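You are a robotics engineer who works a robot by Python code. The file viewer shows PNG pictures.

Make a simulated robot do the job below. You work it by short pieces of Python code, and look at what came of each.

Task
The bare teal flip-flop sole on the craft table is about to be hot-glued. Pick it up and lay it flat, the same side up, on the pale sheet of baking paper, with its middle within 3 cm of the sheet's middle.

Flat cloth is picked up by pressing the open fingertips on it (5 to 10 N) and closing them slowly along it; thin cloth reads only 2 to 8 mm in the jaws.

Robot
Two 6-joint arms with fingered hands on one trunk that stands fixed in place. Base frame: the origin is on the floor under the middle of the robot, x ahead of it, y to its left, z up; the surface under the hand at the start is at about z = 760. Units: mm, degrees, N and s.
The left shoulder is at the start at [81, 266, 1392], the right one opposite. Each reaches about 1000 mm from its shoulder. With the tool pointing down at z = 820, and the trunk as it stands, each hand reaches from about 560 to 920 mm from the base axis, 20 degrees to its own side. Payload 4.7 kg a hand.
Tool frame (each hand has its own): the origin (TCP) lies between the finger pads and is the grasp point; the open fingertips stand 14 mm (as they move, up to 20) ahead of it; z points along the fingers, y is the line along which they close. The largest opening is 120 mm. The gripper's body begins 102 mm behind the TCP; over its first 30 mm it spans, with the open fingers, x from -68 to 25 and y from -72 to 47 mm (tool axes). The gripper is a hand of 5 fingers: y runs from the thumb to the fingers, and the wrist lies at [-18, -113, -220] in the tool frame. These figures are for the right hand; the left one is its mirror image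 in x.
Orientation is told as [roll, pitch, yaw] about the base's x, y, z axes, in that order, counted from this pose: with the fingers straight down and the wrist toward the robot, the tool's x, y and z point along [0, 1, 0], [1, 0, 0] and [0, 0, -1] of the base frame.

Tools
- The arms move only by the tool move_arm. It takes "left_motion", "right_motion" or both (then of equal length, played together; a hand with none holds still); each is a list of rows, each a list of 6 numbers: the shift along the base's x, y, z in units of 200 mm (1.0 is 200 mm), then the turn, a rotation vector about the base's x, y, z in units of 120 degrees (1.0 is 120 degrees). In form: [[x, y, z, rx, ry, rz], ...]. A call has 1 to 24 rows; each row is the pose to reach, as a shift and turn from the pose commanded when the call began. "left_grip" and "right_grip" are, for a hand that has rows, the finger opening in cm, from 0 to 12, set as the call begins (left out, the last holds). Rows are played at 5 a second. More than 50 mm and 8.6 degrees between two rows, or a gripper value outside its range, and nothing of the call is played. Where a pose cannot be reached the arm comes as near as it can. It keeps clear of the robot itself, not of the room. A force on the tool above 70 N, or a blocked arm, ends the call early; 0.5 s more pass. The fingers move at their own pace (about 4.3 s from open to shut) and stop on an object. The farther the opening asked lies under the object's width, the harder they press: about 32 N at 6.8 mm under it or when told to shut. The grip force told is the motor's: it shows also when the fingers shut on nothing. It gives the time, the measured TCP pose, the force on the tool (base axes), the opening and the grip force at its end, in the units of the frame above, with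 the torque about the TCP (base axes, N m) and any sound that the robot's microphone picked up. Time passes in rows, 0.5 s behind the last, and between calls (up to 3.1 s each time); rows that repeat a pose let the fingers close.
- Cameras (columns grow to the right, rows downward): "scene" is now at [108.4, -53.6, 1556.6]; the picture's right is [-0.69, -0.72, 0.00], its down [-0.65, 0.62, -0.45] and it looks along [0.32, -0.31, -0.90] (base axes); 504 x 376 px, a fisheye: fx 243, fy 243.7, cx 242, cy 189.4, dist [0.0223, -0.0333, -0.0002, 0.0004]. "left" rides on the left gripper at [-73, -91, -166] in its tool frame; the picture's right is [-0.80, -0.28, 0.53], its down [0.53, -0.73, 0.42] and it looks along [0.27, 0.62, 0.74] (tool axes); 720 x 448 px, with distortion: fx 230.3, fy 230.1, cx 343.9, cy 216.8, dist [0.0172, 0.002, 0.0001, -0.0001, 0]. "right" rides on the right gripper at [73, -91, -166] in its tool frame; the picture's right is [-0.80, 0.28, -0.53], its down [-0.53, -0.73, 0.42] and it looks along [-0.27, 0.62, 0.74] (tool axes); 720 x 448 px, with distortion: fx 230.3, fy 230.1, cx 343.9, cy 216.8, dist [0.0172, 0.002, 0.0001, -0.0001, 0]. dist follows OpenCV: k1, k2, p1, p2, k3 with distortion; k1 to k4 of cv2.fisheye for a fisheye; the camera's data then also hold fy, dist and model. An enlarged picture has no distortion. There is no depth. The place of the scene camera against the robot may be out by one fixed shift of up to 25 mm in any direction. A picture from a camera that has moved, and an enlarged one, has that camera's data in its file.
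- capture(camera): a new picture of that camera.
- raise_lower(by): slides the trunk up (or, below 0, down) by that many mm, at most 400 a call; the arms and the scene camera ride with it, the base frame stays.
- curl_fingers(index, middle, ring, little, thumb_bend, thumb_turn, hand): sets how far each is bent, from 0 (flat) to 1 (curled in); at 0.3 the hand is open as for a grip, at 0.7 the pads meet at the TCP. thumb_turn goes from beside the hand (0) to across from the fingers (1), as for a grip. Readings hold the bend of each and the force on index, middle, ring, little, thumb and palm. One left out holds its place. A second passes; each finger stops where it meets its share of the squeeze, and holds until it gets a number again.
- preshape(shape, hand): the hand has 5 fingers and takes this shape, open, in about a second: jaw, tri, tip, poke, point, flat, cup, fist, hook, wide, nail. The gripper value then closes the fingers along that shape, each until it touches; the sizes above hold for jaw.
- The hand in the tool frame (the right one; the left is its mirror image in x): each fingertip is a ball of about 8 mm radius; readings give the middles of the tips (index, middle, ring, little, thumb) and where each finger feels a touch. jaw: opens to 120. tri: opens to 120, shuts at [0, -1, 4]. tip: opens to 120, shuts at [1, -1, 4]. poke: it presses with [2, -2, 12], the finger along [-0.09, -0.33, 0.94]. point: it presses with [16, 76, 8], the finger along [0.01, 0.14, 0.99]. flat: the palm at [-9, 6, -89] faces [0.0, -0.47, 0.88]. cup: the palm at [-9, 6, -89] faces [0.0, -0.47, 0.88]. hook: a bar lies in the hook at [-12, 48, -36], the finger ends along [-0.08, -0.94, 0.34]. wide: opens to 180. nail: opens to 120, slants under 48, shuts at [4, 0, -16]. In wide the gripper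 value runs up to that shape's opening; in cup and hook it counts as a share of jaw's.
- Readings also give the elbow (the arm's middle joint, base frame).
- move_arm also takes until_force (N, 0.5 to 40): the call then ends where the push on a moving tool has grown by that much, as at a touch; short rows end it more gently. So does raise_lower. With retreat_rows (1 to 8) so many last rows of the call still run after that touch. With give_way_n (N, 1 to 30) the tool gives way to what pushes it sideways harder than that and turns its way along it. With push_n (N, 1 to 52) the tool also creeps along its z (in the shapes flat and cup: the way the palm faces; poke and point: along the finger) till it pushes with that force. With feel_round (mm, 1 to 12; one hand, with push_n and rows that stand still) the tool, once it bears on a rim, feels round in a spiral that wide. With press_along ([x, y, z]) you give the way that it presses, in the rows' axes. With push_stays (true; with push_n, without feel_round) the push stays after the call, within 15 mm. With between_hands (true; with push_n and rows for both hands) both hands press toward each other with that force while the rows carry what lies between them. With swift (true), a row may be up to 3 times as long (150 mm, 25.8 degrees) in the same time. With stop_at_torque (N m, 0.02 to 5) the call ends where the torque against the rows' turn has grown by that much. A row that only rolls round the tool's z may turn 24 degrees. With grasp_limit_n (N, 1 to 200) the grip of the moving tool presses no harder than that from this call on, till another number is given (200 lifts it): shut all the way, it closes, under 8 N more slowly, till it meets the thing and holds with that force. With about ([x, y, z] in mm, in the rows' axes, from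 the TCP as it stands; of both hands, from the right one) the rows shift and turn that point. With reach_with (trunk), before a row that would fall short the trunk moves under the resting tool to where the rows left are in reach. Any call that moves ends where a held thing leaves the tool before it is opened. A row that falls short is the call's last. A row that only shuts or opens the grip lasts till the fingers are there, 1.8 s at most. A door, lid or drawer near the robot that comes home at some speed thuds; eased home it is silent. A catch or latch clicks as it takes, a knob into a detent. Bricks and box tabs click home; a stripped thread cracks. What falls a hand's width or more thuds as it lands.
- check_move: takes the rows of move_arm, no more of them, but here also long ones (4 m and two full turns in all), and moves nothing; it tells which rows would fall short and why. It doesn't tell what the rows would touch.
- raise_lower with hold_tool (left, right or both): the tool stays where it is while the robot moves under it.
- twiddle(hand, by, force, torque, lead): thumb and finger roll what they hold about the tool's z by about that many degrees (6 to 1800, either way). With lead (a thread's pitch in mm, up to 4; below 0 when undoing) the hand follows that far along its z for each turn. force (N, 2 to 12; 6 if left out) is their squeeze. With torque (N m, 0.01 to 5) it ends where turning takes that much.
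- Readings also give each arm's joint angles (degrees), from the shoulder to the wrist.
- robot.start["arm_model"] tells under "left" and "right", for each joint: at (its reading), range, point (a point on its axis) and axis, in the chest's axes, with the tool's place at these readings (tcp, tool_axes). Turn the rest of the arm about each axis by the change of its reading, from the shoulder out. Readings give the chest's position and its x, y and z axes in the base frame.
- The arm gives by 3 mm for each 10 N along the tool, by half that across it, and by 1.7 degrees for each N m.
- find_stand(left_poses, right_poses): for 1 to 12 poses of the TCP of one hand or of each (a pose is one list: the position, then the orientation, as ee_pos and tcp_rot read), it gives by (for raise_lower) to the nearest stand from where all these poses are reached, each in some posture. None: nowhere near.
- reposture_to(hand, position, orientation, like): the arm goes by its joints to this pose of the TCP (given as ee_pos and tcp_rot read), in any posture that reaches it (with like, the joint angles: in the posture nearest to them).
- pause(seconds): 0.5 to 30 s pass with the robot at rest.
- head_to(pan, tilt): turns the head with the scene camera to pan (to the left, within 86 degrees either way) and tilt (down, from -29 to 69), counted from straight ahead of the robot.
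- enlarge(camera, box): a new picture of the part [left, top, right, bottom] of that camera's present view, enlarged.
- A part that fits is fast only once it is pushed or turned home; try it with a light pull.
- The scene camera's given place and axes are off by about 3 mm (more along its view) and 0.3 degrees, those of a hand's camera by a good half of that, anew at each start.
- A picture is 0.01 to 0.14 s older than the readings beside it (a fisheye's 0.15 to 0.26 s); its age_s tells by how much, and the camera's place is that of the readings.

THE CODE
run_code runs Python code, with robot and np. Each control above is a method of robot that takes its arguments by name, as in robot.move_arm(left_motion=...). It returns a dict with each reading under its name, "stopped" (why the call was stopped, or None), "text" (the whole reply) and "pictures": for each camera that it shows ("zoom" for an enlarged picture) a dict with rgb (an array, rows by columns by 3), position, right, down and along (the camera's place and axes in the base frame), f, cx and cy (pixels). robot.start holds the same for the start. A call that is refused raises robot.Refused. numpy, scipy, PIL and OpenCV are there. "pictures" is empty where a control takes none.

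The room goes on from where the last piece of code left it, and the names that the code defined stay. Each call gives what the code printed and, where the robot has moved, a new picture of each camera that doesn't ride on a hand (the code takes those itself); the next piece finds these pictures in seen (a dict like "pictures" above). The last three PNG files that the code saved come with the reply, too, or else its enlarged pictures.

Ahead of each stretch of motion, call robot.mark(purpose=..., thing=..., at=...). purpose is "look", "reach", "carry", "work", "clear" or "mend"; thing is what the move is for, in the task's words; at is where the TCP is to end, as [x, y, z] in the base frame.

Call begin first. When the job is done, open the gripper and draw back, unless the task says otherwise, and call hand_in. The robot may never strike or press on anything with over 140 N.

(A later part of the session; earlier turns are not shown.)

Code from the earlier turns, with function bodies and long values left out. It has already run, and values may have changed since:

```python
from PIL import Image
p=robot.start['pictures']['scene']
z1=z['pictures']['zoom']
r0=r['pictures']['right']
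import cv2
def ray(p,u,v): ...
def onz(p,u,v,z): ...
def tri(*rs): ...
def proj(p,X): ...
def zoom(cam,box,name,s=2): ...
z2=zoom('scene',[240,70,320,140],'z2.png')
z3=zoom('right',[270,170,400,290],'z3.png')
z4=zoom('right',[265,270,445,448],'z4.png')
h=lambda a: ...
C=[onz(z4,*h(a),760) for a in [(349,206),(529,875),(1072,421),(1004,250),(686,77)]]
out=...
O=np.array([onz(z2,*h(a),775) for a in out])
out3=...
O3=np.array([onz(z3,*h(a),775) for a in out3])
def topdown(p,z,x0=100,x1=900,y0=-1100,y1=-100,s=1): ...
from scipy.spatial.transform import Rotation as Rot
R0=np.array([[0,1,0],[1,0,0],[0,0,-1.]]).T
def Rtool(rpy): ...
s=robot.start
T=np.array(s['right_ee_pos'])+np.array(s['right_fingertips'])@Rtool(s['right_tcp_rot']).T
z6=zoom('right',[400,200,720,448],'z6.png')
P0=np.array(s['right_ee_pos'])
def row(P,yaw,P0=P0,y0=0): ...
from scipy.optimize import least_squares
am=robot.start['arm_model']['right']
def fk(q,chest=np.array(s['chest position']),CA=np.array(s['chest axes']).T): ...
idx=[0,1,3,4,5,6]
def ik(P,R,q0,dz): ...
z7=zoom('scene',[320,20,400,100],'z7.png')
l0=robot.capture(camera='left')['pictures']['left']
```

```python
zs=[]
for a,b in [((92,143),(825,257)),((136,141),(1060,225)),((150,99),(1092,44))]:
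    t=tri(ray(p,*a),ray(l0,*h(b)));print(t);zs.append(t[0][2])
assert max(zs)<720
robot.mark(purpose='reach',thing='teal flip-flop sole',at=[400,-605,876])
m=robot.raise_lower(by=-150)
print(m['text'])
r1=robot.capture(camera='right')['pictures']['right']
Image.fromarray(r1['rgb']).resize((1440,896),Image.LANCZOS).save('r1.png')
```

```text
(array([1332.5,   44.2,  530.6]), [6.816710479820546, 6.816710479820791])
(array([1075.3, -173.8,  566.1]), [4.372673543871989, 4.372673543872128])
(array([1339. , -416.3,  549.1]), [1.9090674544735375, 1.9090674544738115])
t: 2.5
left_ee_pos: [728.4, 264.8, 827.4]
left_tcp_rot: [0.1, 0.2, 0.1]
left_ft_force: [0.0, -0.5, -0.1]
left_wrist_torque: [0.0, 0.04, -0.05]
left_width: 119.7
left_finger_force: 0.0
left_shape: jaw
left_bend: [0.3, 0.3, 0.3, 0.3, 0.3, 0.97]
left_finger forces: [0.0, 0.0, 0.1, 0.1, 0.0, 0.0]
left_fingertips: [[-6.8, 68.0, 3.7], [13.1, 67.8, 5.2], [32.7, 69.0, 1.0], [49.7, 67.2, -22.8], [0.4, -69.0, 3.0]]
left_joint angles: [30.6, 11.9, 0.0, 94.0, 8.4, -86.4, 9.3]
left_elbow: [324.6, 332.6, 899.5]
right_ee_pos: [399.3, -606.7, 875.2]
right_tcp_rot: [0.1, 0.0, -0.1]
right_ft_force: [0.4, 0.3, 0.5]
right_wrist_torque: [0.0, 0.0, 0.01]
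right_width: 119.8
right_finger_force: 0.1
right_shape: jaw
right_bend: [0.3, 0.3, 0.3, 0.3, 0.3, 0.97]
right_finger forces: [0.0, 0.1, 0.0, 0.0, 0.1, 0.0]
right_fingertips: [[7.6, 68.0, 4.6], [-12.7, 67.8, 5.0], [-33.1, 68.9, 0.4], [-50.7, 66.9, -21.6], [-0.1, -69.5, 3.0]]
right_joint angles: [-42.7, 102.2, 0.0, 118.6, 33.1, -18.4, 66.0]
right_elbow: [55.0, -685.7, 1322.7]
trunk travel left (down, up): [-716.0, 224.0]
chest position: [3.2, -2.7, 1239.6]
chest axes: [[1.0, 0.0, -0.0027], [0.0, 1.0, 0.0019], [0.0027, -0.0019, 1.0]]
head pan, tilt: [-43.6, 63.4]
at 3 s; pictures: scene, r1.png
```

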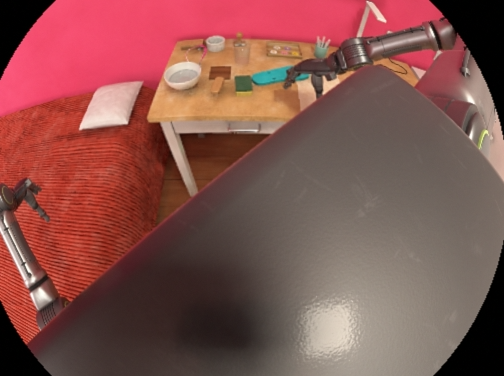

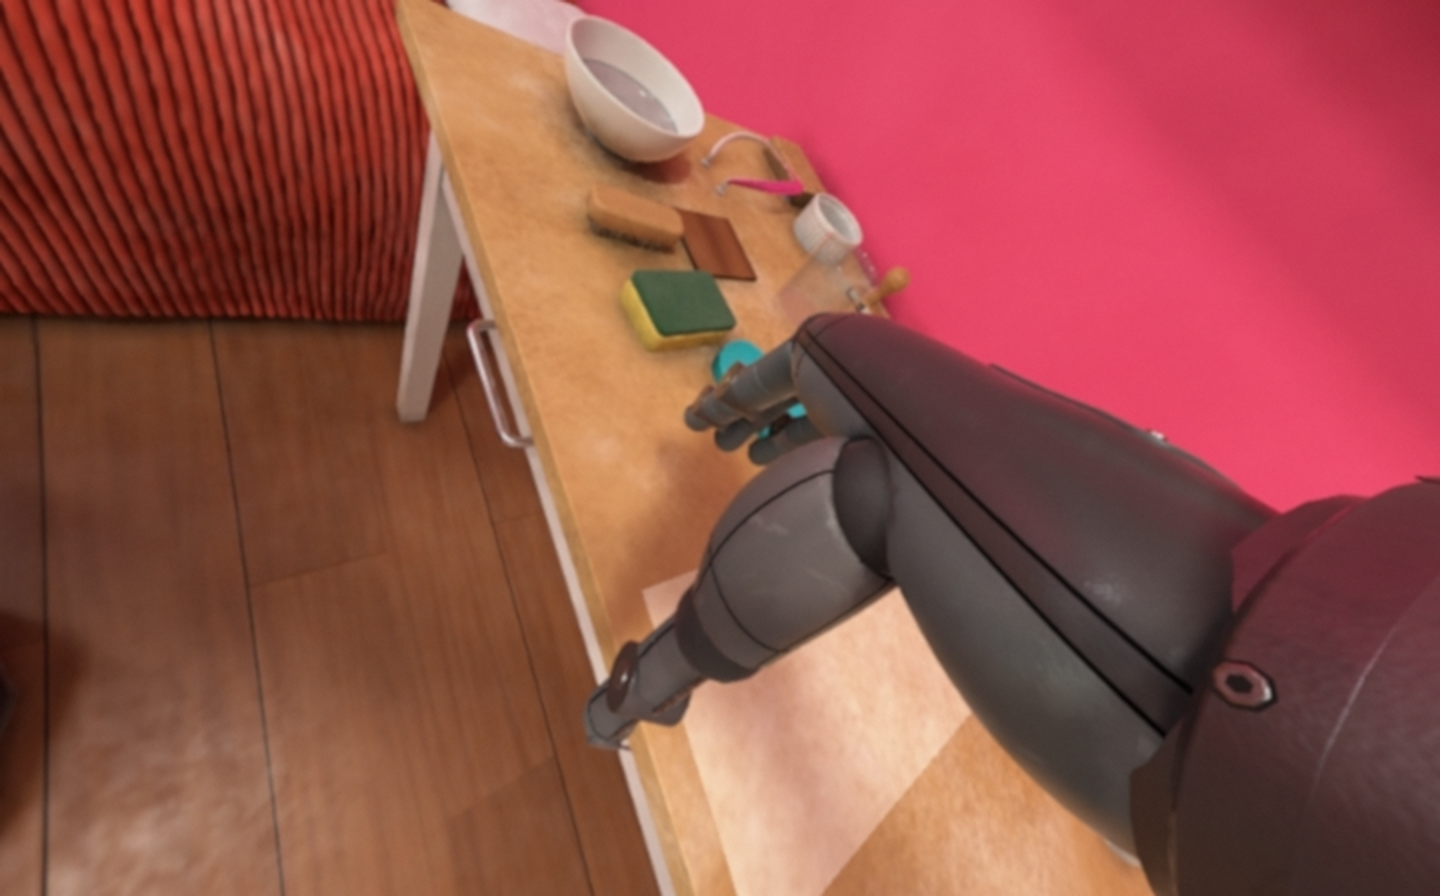

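```python
z8=zoom('scene',[330,0,410,70],'z8.png')
z9=zoom('right',[290,90,440,200],'z9.png')
z10=zoom('scene',[225,20,335,120],'z10.png')
print(tri(ray(z4,*h((349,206))),ray(r1,*h((642,590)))))
```

```text
z8.png (504, 504, 3) {'position': array([ 107.3,  -53.5, 1407.3]), 'right': array([-0.7, -0.7,  0. ]), 'down': array([-0.6,  0.6, -0.4]), 'along': array([ 0.3, -0.3, -0.9]), 'f': 657.2, 'cx': -271.4, 'cy': 871.1, 'age_s': 0.221}
z9.png (450, 720, 3) {'position': array([ 309. , -533.2, 1040.6]), 'right': array([ 0.3, -0.8,  0.5]), 'down': array([-0.7, -0.5, -0.4]), 'along': array([ 0.6, -0.3, -0.7]), 'f': 946.3, 'cx': 273.5, 'cy': 518.7, 'age_s': 0.031}
z10.png (504, 504, 3) {'position': array([ 107.3,  -53.5, 1407.3]), 'right': array([-0.7, -0.7,  0. ]), 'down': array([-0.6,  0.6, -0.4]), 'along': array([ 0.3, -0.3, -0.9]), 'f': 845.3, 'cx': 80.4, 'cy': 751.5, 'age_s': 0.221}
(array([ 414.1, -644.7,  753.4]), [0.2576151290056205, 0.2576151290056048])
at 3 s; pictures: z8.png, z9.png, z10.png
```

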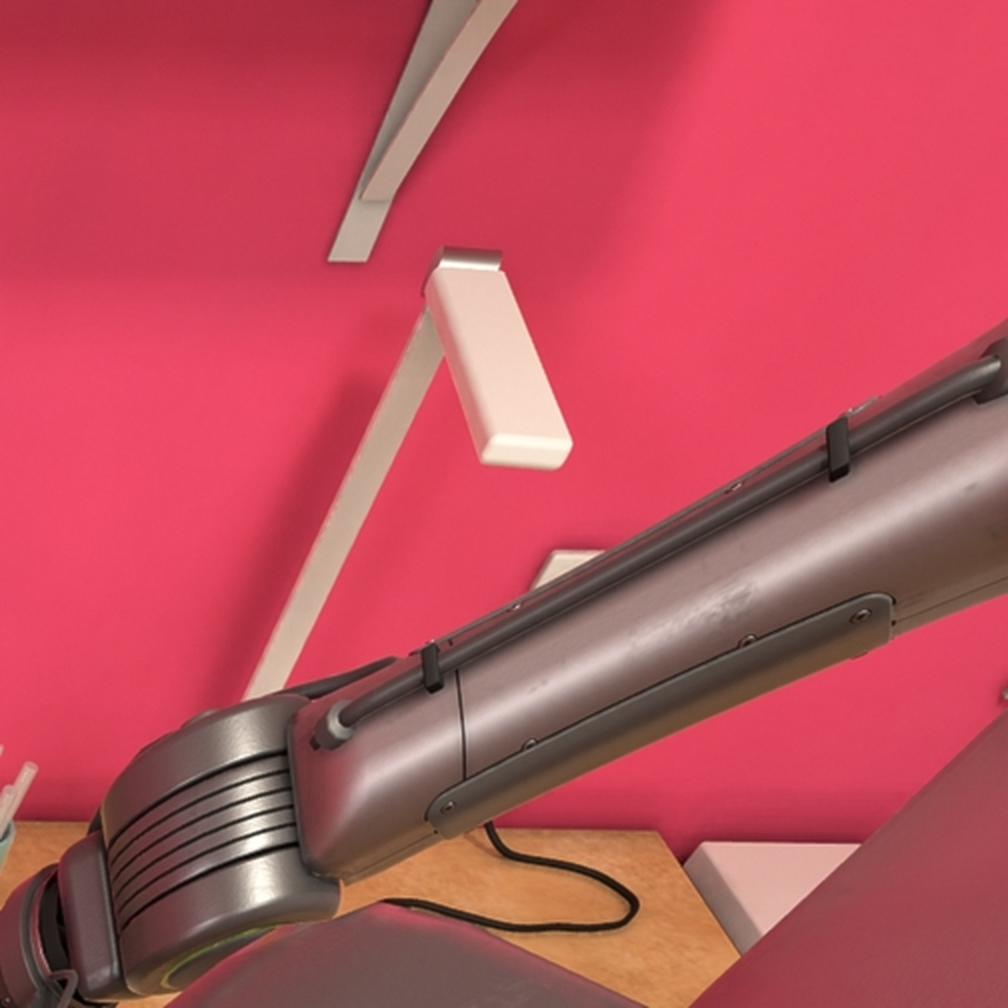

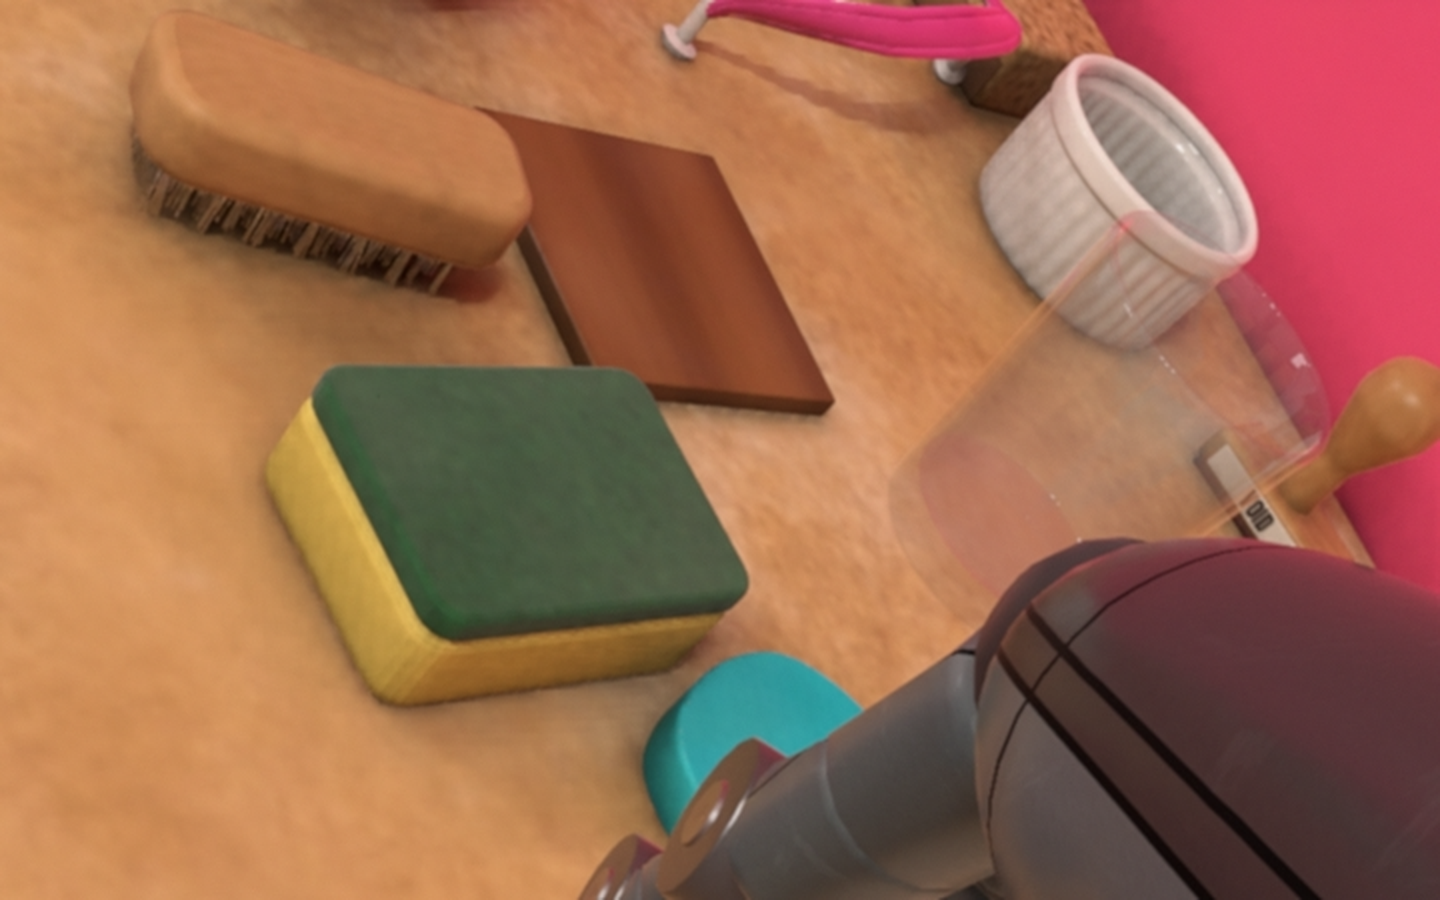

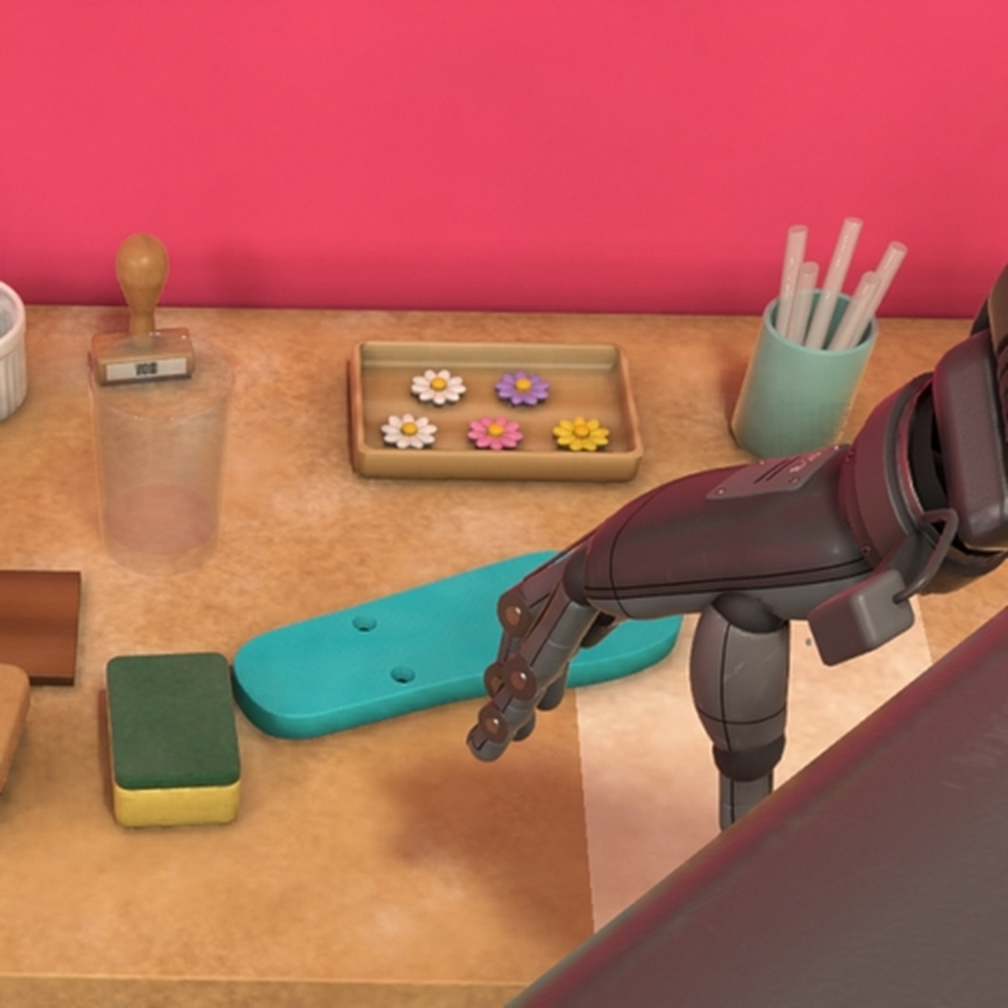

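```python
t=tri(ray(z7,*h((492,250))),ray(z8,*h((470,258))));print('lamp hinge',t)
for dz in (-30,0,30,60):print('lamp end',onz(z8,*h((525,445)),t[0][2]+dz))
print('coaster corner hand',tri(ray(z3,*h((792,39))),ray(z9,*h((834,401)))))
print('coaster corner bottom',tri(ray(z3,*h((786,47))),ray(z9,*h((822,414)))))
print('holes scene',tri(ray(z2,*h((310,468))),ray(z10,*h((364,624)))),tri(ray(z2,*h((363,547))),ray(z10,*h((403,675)))))
print('glass',onz(z9,*h((975,530)),756),onz(z10,*h((160,535)),756))
for zt in (752,756,760):
    C=[onz(z4,*h(a),zt) for a in [(349,206),(529,875),(1072,421)]]
    print(zt,'mid',(C[0]+C[2])/2, np.linalg.norm(C[0]-C[1]),np.linalg.norm(C[2]-C[1]))
    print([onz(z3,*h(b),zt+15) for b in [(866,443),(790,524)]])
# sole mask centroid in scene view
hsv=cv2.cvtColor(z2['rgb'],cv2.COLOR_RGB2HSV)
zt=771
O=np.array([onz(z2,*h(a),zt) for a in out])[:,:2]
hs=np.mean([onz(z2,*h(a),zt) for a in [(310,468),(363,547)]],0)[:2]
hh=np.mean([onz(z3,*h(a),zt) for a in [(866,443),(790,524)]],0)[:2]
O=O-hs+hh
M=cv2.moments(O.astype(np.float32));print('centroid',M['m10']/M['m00'],M['m01']/M['m00'],cv2.minAreaRect(O.astype(np.float32)));print(O)
```

```text
lamp hinge (array([  498.3, -1218.2,  1115.2]), [0.41554100739323124, 0.41554100739328764])
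lamp end [  392.4 -1118.5  1085.2]
lamp end [  365.8 -1019.3  1115.2]
lamp end [ 339.3 -920.1 1145.2]
lamp end [ 312.7 -821.  1175.2]
coaster corner hand (array([ 797.1, -644.6,  762.3]), [0.2782236976753983, 0.2782236976756353])
coaster corner bottom (array([ 799. , -645.3,  755.7]), [0.4609593624339842, 0.46095936243392227])
holes scene (array([ 644.9, -719.8,  789.1]), [0.0785090127381843, 0.0785090127384538]) (array([ 599.9, -702. ,  791.8]), [0.2448740725339033, 0.24487407253391066])
glass [ 801.8 -703.   756. ] [ 813.8 -725.4  756. ]
752 mid [ 440.  -820.4  752. ] 201.85185572489058 291.4942847460528
[array([ 650. , -723.2,  767. ]), array([ 606. , -707.1,  767. ])]
756 mid [ 438.8 -817.8  756. ] 200.0063530439773 288.82919414266024
[array([ 646.8, -721.4,  771. ]), array([ 603.2, -705.5,  771. ])]
760 mid [ 437.6 -815.1  760. ] 198.16085036306404 286.16410353926784
[array([ 643.5, -719.6,  775. ]), array([ 600.4, -703.8,  775. ])]
centroid 604.8367307700425 -757.8594913683925 ((610.704833984375, -756.5325927734375), (260.01690673828125, 97.19844055175781), 61.23461151123047)
[[ 672.  -642. ]
 [ 680.8 -656.3]
 [ 678.4 -676.4]
 [ 661.5 -730.7]
 [ 642.8 -781.7]
 [ 623.8 -833.6]
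 [ 611.6 -850.7]
 [ 586.5 -865.3]
 [ 558.7 -870.2]
 [ 534.3 -862.9]
 [ 523.6 -849.9]
 [ 521.5 -825.7]
 [ 533.2 -796.8]
 [ 554.1 -766.9]
 [ 573.7 -741.6]
 [ 588.1 -710.8]
 [ 604.1 -670.9]
 [ 618.6 -641.2]
 [ 632.4 -630.4]
 [ 652.7 -631.3]]
at 3 s; pictures: none, as the robot has not moved
```

```python
def ease(n):
    k=np.arange(1,n+1)/n; return .5*k+.5*(3*k**2-2*k**3)
def line(dP,dyaw,n): return [[float(v) for v in list(np.array(dP)*k/200)+[0,0,dyaw*k/120]] for k in ease(n)]
def show(m):
    print('stopped',m['stopped']);print('\n'.join(l for l in m['text'].split('\n') if not l.startswith('left_')))
cur=np.array(m['right_ee_pos'])
rows=line(np.array([613,-745,825])-cur,-20,9)
print(robot.check_move(right_motion=rows)['text'])
robot.mark(purpose='reach',thing='teal flip-flop sole',at=[613,-745,825])
m=robot.move_arm(right_motion=rows,right_grip=10.2);show(m)
r2=robot.capture(camera='right')['pictures']['right']
Image.fromarray(r2['rgb']).resize((1440,896),Image.LANCZOS).save('r2.png')
z11=zoom('right',[220,150,480,380],'z11.png')
z12=zoom('scene',[230,30,330,120],'z12.png')
```

```text
every row is in reach
right fingertips at the last pose, as now bent (base frame): [[677.0, -760.0, 824.0], [670.0, -779.0, 823.0], [664.0, -798.0, 828.0], [656.0, -814.0, 850.0], [546.0, -720.0, 825.0]]
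stopped None
t: 5.7
right_ee_pos: [611.0, -746.2, 826.9]
right_tcp_rot: [-0.1, 0.2, -20.0]
right_ft_force: [1.2, -0.5, -0.4]
right_wrist_torque: [0.0, 0.01, 0.0]
right_width: 101.7
right_finger_force: 0.1
right_shape: jaw
right_bend: [0.36, 0.36, 0.36, 0.38, 0.37, 0.98]
right_finger forces: [0.0, 0.1, 0.1, 0.1, 0.0, 0.1]
right_fingertips: [[7.2, 59.4, 4.3], [-13.6, 59.5, 4.9], [-33.1, 60.0, -0.5], [-51.6, 59.1, -19.1], [0.2, -59.8, 3.1]]
right_joint angles: [13.6, 60.2, 0.0, 72.7, 52.0, -57.6, 10.6]
right_elbow: [179.0, -631.4, 1041.2]
right joints allow a turn about the tool's z of: [120.0, -60.0]
trunk travel left (down, up): [-716.0, 224.0]
chest position: [3.8, -2.4, 1239.6]
chest axes: [[1.0, 0.0, -0.0038], [0.0, 1.0, 0.0018], [0.0038, -0.0018, 1.0]]
head pan, tilt: [-43.6, 63.4]
z11.png (450, 720, 3) {'position': array([ 551.2, -646.3,  991.4]), 'right': array([-0. , -0.9,  0.5]), 'down': array([-0.9, -0.3, -0.4]), 'along': array([ 0.5, -0.5, -0.7]), 'f': 453.3, 'cx': 348.1, 'cy': 131.3, 'age_s': 0.054}
z12.png (504, 504, 3) {'position': array([ 108.9,  -53.4, 1407.1]), 'right': array([-0.7, -0.7,  0. ]), 'down': array([-0.6,  0.6, -0.4]), 'along': array([ 0.3, -0.3, -0.9]), 'f': 975.5, 'cx': 61.6, 'cy': 789.1, 'age_s': 0.212}
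at 6 s; pictures: scene, r2.png, z11.png, z12.png
```

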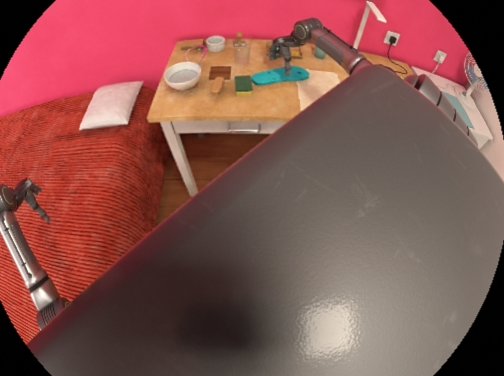

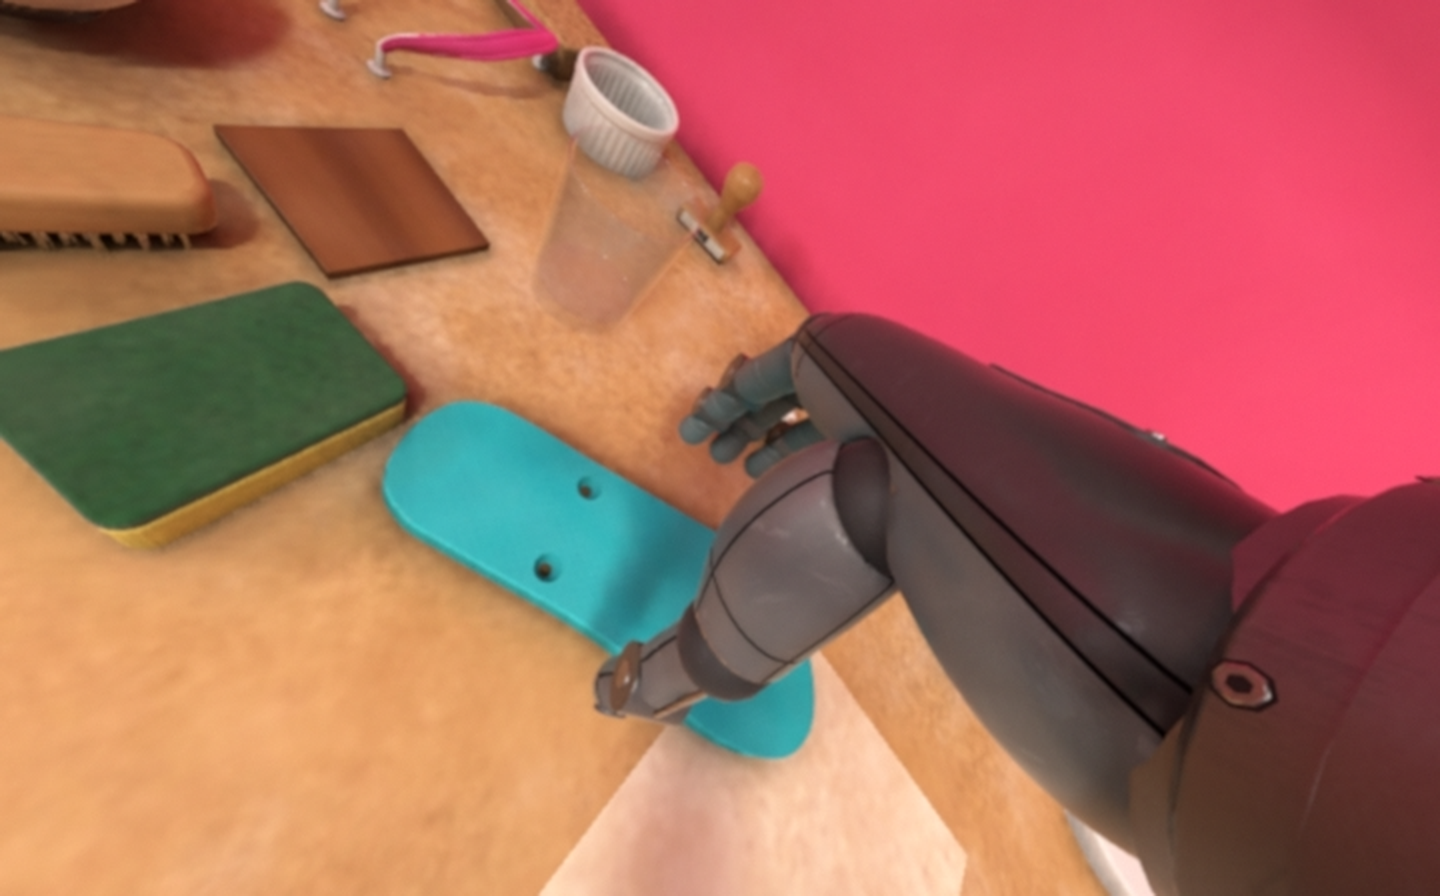

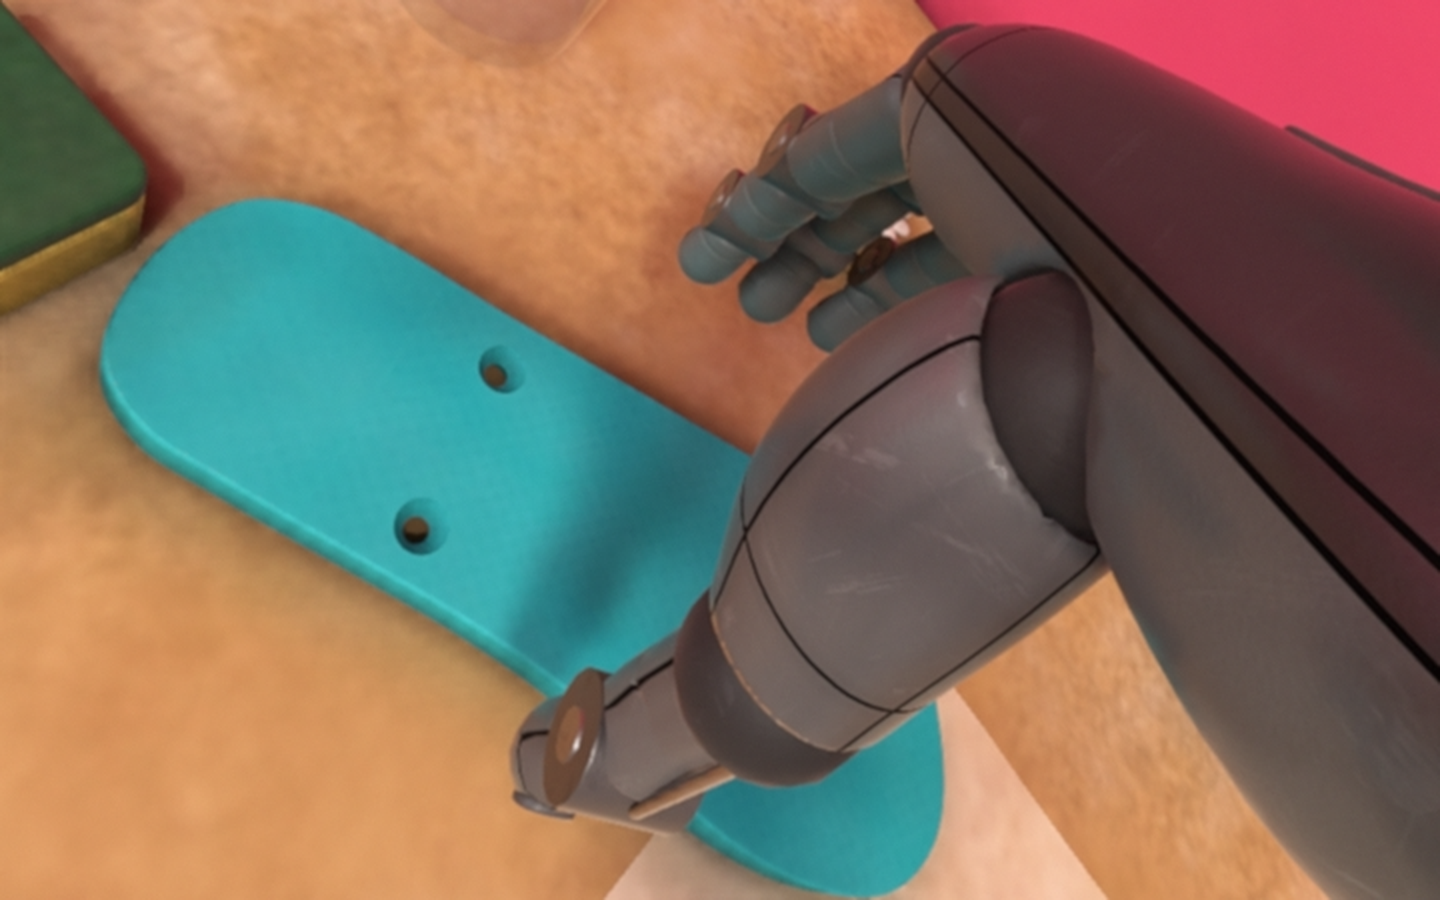

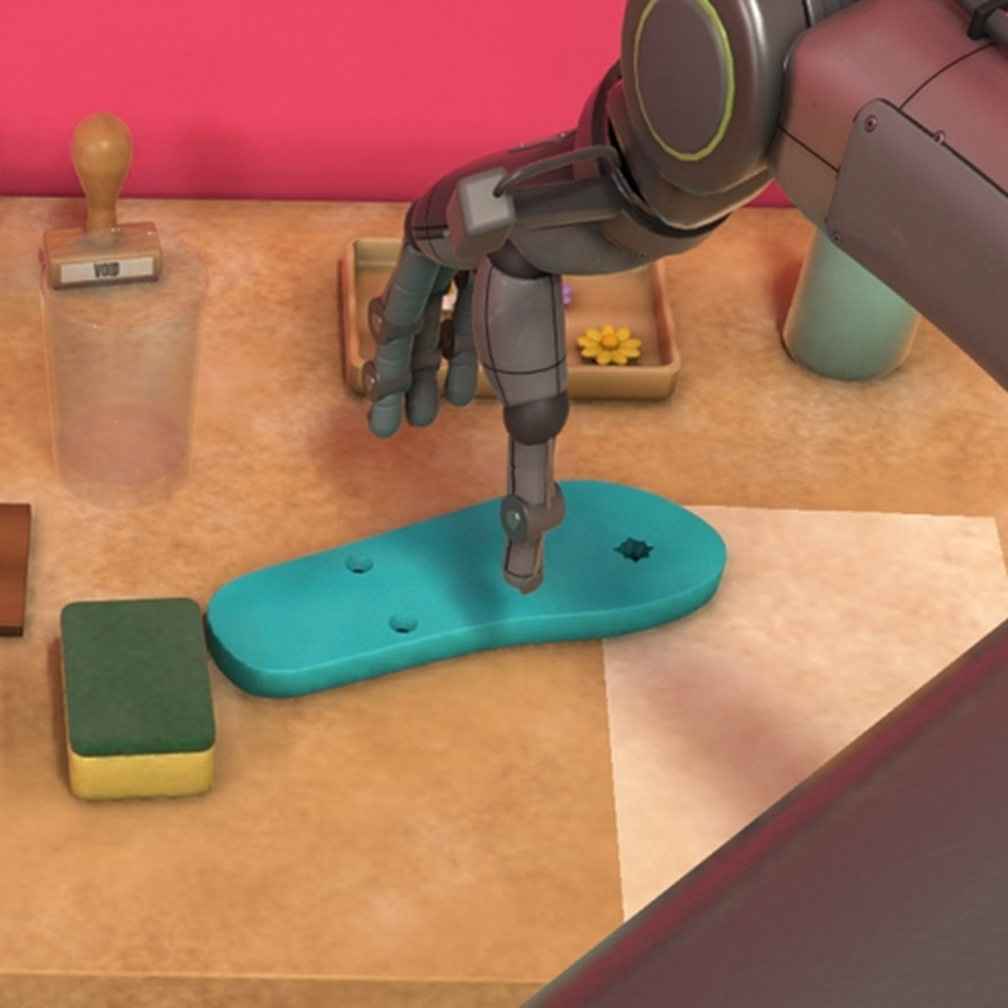

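```python
H=[]
for a,b in [((502,369),(866,443)),((421,526),(790,524))]:
    t=tri(ray(z11,*h(a)),ray(z3,*h(b)));print(t);H.append(t[0])
print('sheet corner',tri(ray(z4,*h((1072,421))),ray(r2,*h((967,855)))))
print('coaster bottom',tri(ray(z3,*h((786,47))),ray(z9,*h((822,414))),ray(r2,*h((487,251)))))
zt=np.mean(H,0)[2]
cur=np.array(m['right_ee_pos']);Rc=Rtool([0,0,-20])
for a in [(400,248),(520,320),(640,390),(745,452),(170,447),(300,530),(430,602),(550,680),(108,345),(160,245),(943,790),(900,885)]:
    X=onz(z11,*h(a),zt);print(a,X,(X-cur)@Rc)
z13=zoom('scene',[340,0,400,55],'z13.png')
```

```text
(array([ 646.2, -721.3,  771.7]), [0.14794399829519495, 0.1479439982951142])
(array([ 602.8, -705.4,  771.4]), [0.17472598890585417, 0.17472598890571603])
sheet corner (array([ 464.8, -992.2,  756.2]), [0.825340740176265, 0.825340740176021])
coaster bottom (array([ 796. , -644.5,  757.7]), [0.7337215906409044, 0.43784146278178593, 0.30951719637547154])
(400, 248) [ 674.5 -689.8  771.6] [74.7 40.3 55.3]
(520, 320) [ 661.7 -725.2  771.6] [37.1 40.5 55.3]
(640, 390) [ 648.5 -763.6  771.6] [-3.5 41.2 55.3]
(745, 452) [ 635.7 -800.1  771.6] [-42.2  41.7  55.3]
(170, 447) [ 613.1 -649.8  771.6] [ 91.3 -31.   55.3]
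(300, 530) [ 598.8 -679.1  771.6] [ 58.9 -34.4  55.3]
(430, 602) [ 586.  -710.   771.6] [ 25.4 -35.9  55.3]
(550, 680) [ 570.7 -741.1  771.6] [ -9.  -39.6  55.3]
(108, 345) [ 633.1 -632.9  771.6] [114.1 -18.   55.3]
(160, 245) [ 659.3 -636.4  771.6] [119.7   7.8  55.3]
(943, 790) [ 546.1 -865.3  771.6] [-134.1  -20.3   55.3]
(900, 885) [ 524.5 -845.3  771.6] [-122.7  -47.4   55.3]
z13.png (504, 504, 3) {'position': array([ 108.9,  -53.4, 1407.1]), 'right': array([-0.7, -0.7,  0. ]), 'down': array([-0.6,  0.6, -0.4]), 'along': array([ 0.3, -0.3, -0.9]), 'f': 820.0, 'cx': -379.6, 'cy': 1040.2, 'age_s': 0.212}
at 6 s; pictures: z13.png
```

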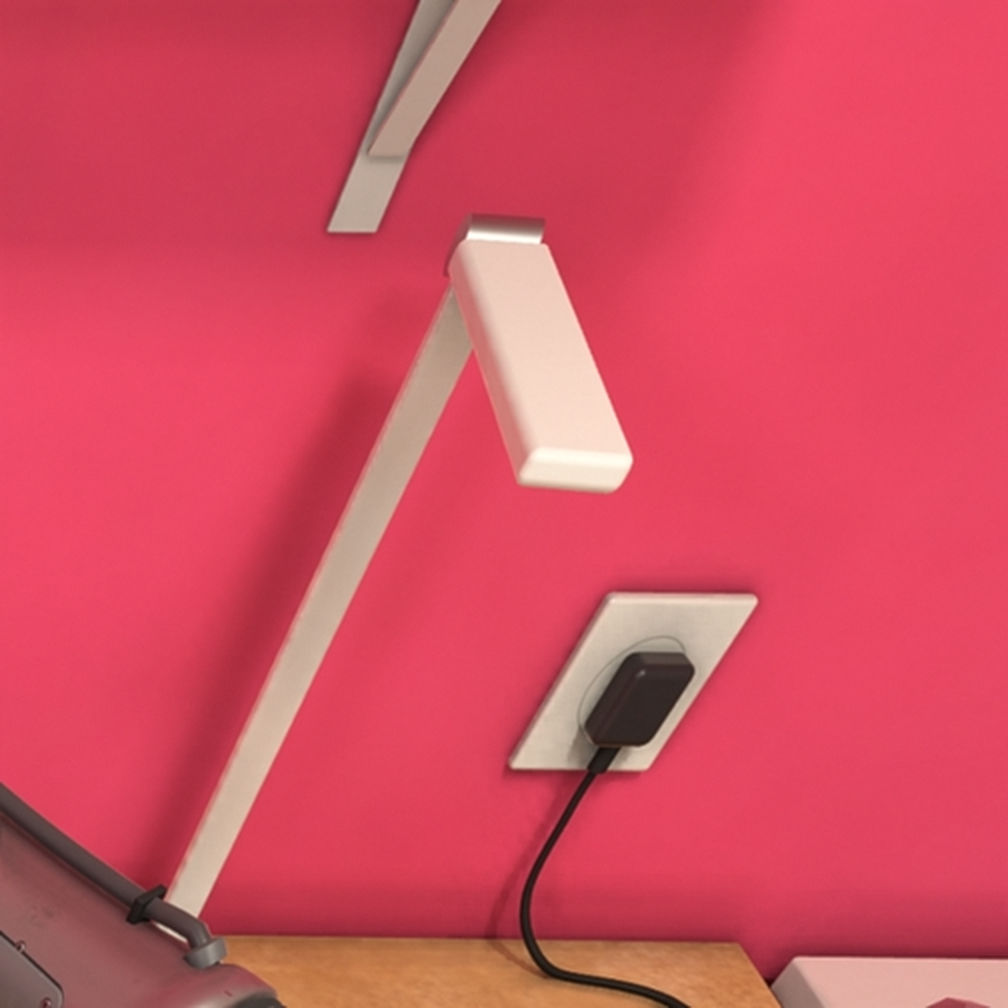

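```python
robot.mark(purpose='reach',thing='teal flip-flop sole',at=[613,-745,770.5])
m=robot.move_arm(right_motion=line(np.array([613,-745,770.5])-cur,0,10),until_force=4);show(m)
z14=zoom('right',[220,150,480,380],'z14.png')
z15=zoom('scene',[245,45,315,105],'z15.png')
```

```text
stopped None
t: 8.5
right_ee_pos: [612.8, -742.3, 774.0]
right_tcp_rot: [-0.1, 0.0, -20.0]
right_ft_force: [0.1, -0.5, 3.7]
right_wrist_torque: [-0.1, -0.2, -0.01]
right_width: 101.0
right_finger_force: 0.1
right_shape: jaw
right_bend: [0.36, 0.36, 0.36, 0.38, 0.37, 0.98]
right_finger forces: [0.0, 3.4, 0.1, 0.0, 0.0, 0.1]
right_fingertips: [[7.2, 59.4, 4.3], [-13.0, 60.0, 3.7], [-33.1, 60.0, -0.5], [-51.6, 59.1, -19.1], [0.2, -59.8, 3.1]]
right_touch: [-, [-10.5, 60.7, 14.2], -, -, -]
right_joint angles: [13.9, 55.5, 0.0, 67.5, 49.4, -53.2, 7.1]
right_elbow: [187.4, -614.3, 1014.3]
right joints allow a turn about the tool's z of: [110.0, -50.0]
trunk travel left (down, up): [-716.0, 224.0]
chest position: [4.4, -1.2, 1240.0]
chest axes: [[1.0, 0.0, -0.0035], [0.0, 1.0, 0.0014], [0.0035, -0.0014, 1.0]]
head pan, tilt: [-43.6, 63.4]
z14.png (450, 720, 3) {'position': array([ 553.4, -644.2,  938.3]), 'right': array([-0. , -0.8,  0.5]), 'down': array([-0.9, -0.3, -0.4]), 'along': array([ 0.5, -0.5, -0.7]), 'f': 453.3, 'cx': 348.1, 'cy': 131.3, 'age_s': 0.036}
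z15.png (504, 504, 3) {'position': array([ 108.6,  -52.9, 1407.3]), 'right': array([-0.7, -0.7,  0. ]), 'down': array([-0.6,  0.6, -0.4]), 'along': array([ 0.3, -0.3, -0.9]), 'f': 1484.3, 'cx': -19.5, 'cy': 1035.1, 'age_s': 0.227}
at 8 s; pictures: scene, z14.png, z15.png
```

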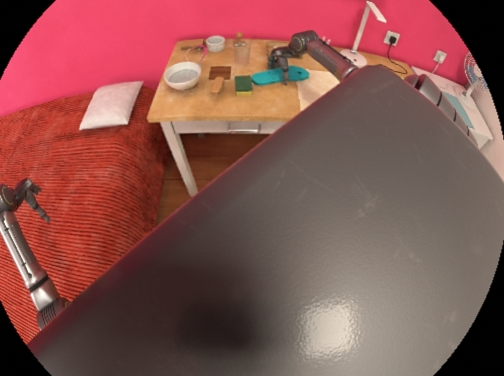

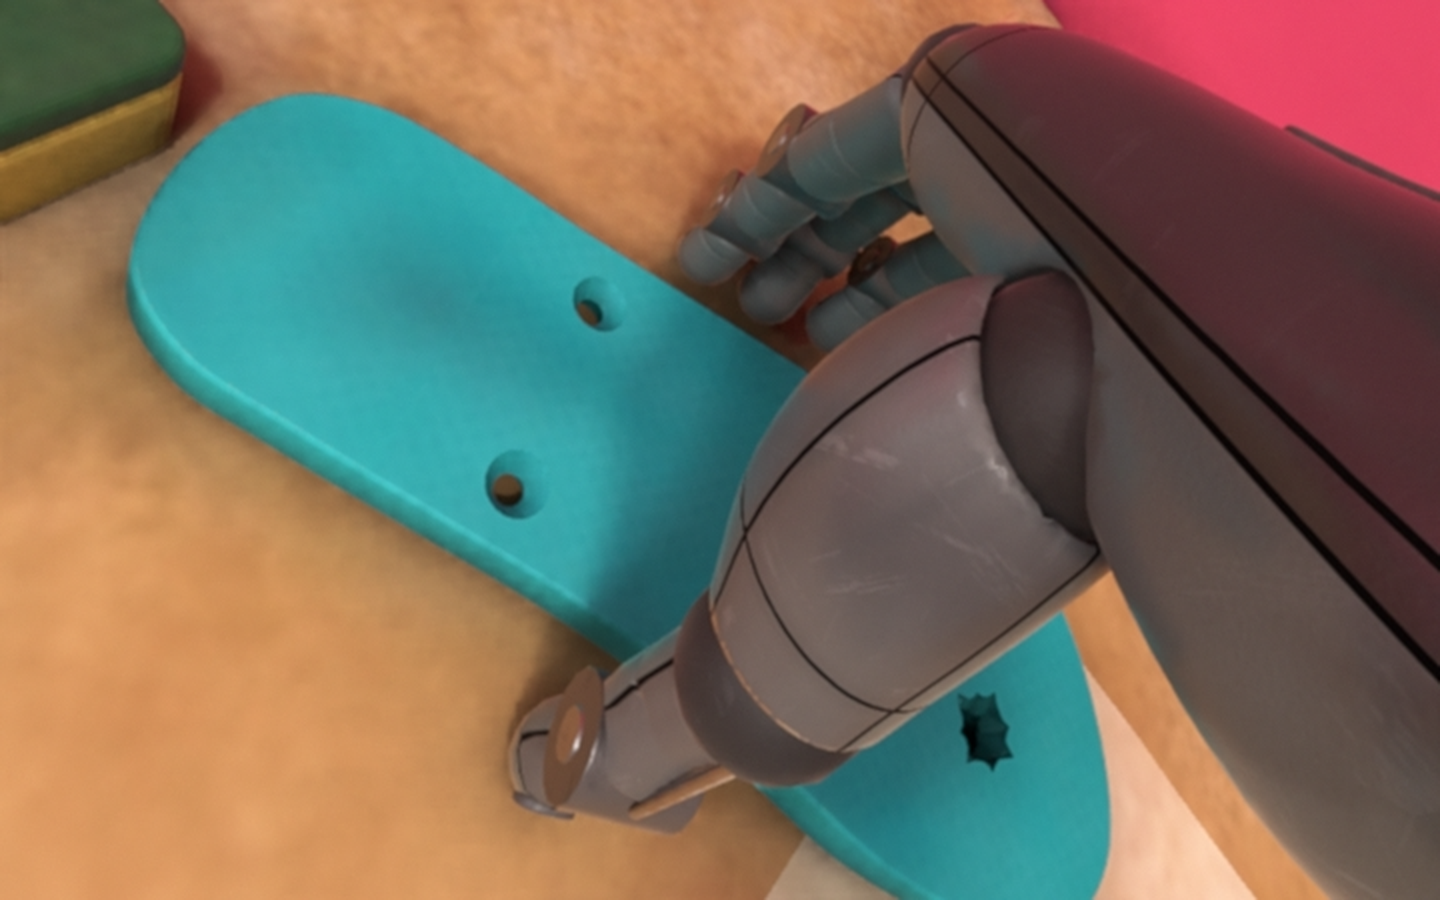

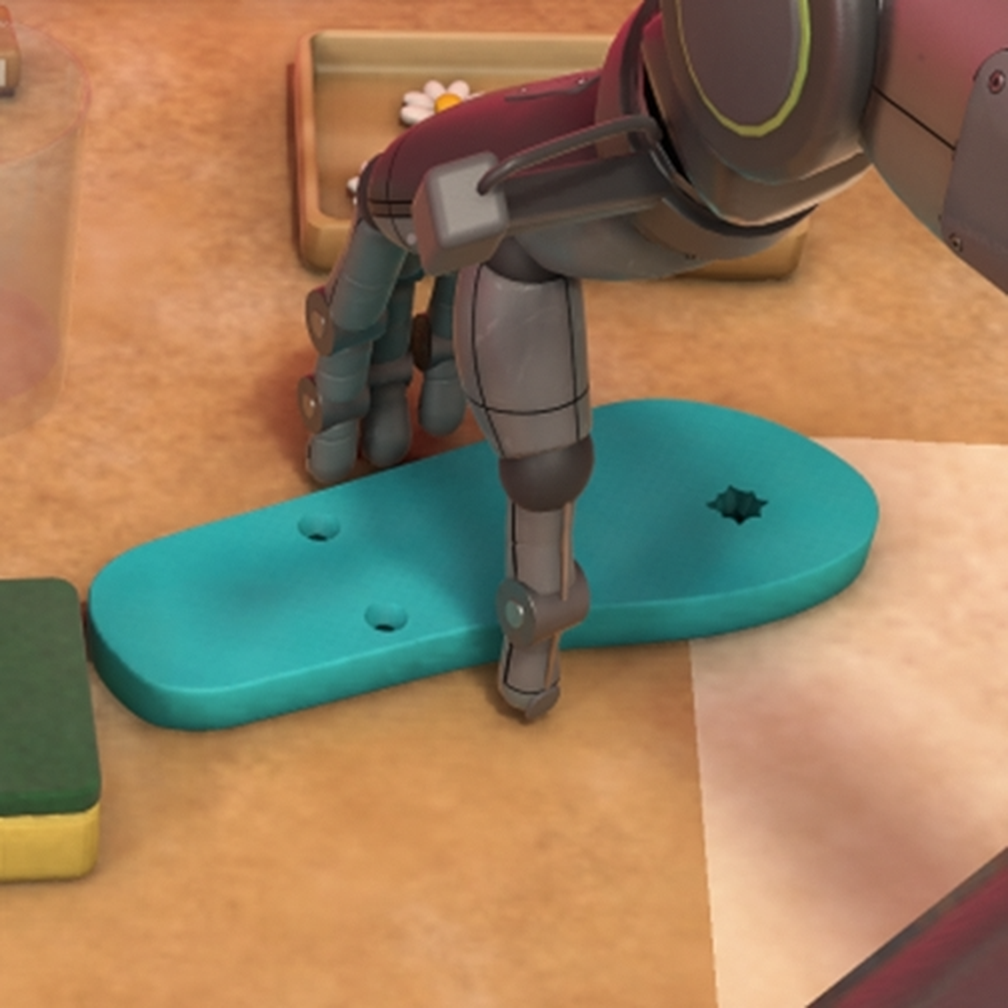

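```python
robot.mark(purpose='reach',thing='teal flip-flop sole',at=[613,-742,774])
m=robot.move_arm(right_motion=[[0,0,0,0,0,0]],right_grip=6.0,grasp_limit_n=14);show(m)
z16=zoom('right',[220,150,480,400],'z16.png')
z17=zoom('scene',[245,45,315,105],'z17.png')
```

```text
stopped None
t: 10.0
right_ee_pos: [612.7, -742.2, 774.1]
right_tcp_rot: [0.0, -0.1, -19.9]
right_ft_force: [-0.3, -0.1, 4.3]
right_mean force: [0.29, 0.11, 4.58]
right_wrist_torque: [-0.04, -0.12, 0.02]
right_width: 74.2
right_finger_force: 13.8
right_shape: jaw
right_bend: [0.45, 0.45, 0.45, 0.49, 0.46, 0.99]
right_finger forces: [9.8, 3.8, 2.4, 0.0, 13.6, 0.1]
right_fingertips: [[7.2, 44.7, 4.8], [-13.1, 47.7, 3.8], [-33.2, 46.4, -0.5], [-51.1, 43.3, -14.3], [1.3, -45.6, 4.0]]
right_touch: [[8.5, 41.5, 7.2], [-10.9, 42.1, 8.2], [-33.2, 40.7, -1.0], -, [0.6, -40.4, 3.8]]
right_joint angles: [13.9, 55.4, 0.0, 67.4, 49.5, -53.1, 7.0]
right_elbow: [187.3, -614.5, 1015.1]
right joints allow a turn about the tool's z of: [110.0, -50.0]
trunk travel left (down, up): [-716.0, 224.0]
chest position: [4.1, -0.9, 1240.0]
chest axes: [[1.0, -0.0001, -0.0033], [0.0001, 1.0, 0.0011], [0.0033, -0.0011, 1.0]]
head pan, tilt: [-43.6, 63.4]
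z16.png (450, 720, 3) {'position': array([ 553.2, -644.2,  938.5]), 'right': array([-0. , -0.8,  0.5]), 'down': array([-0.9, -0.3, -0.4]), 'along': array([ 0.5, -0.5, -0.7]), 'f': 417.8, 'cx': 349.0, 'cy': 121.0, 'age_s': 0.046}
z17.png (504, 504, 3) {'position': array([ 108.2,  -52.5, 1407.2]), 'right': array([-0.7, -0.7,  0. ]), 'down': array([-0.6,  0.6, -0.4]), 'along': array([ 0.3, -0.3, -0.9]), 'f': 1484.3, 'cx': -19.5, 'cy': 1035.1, 'age_s': 0.204}
at 10 s; pictures: scene, z16.png, z17.png
```

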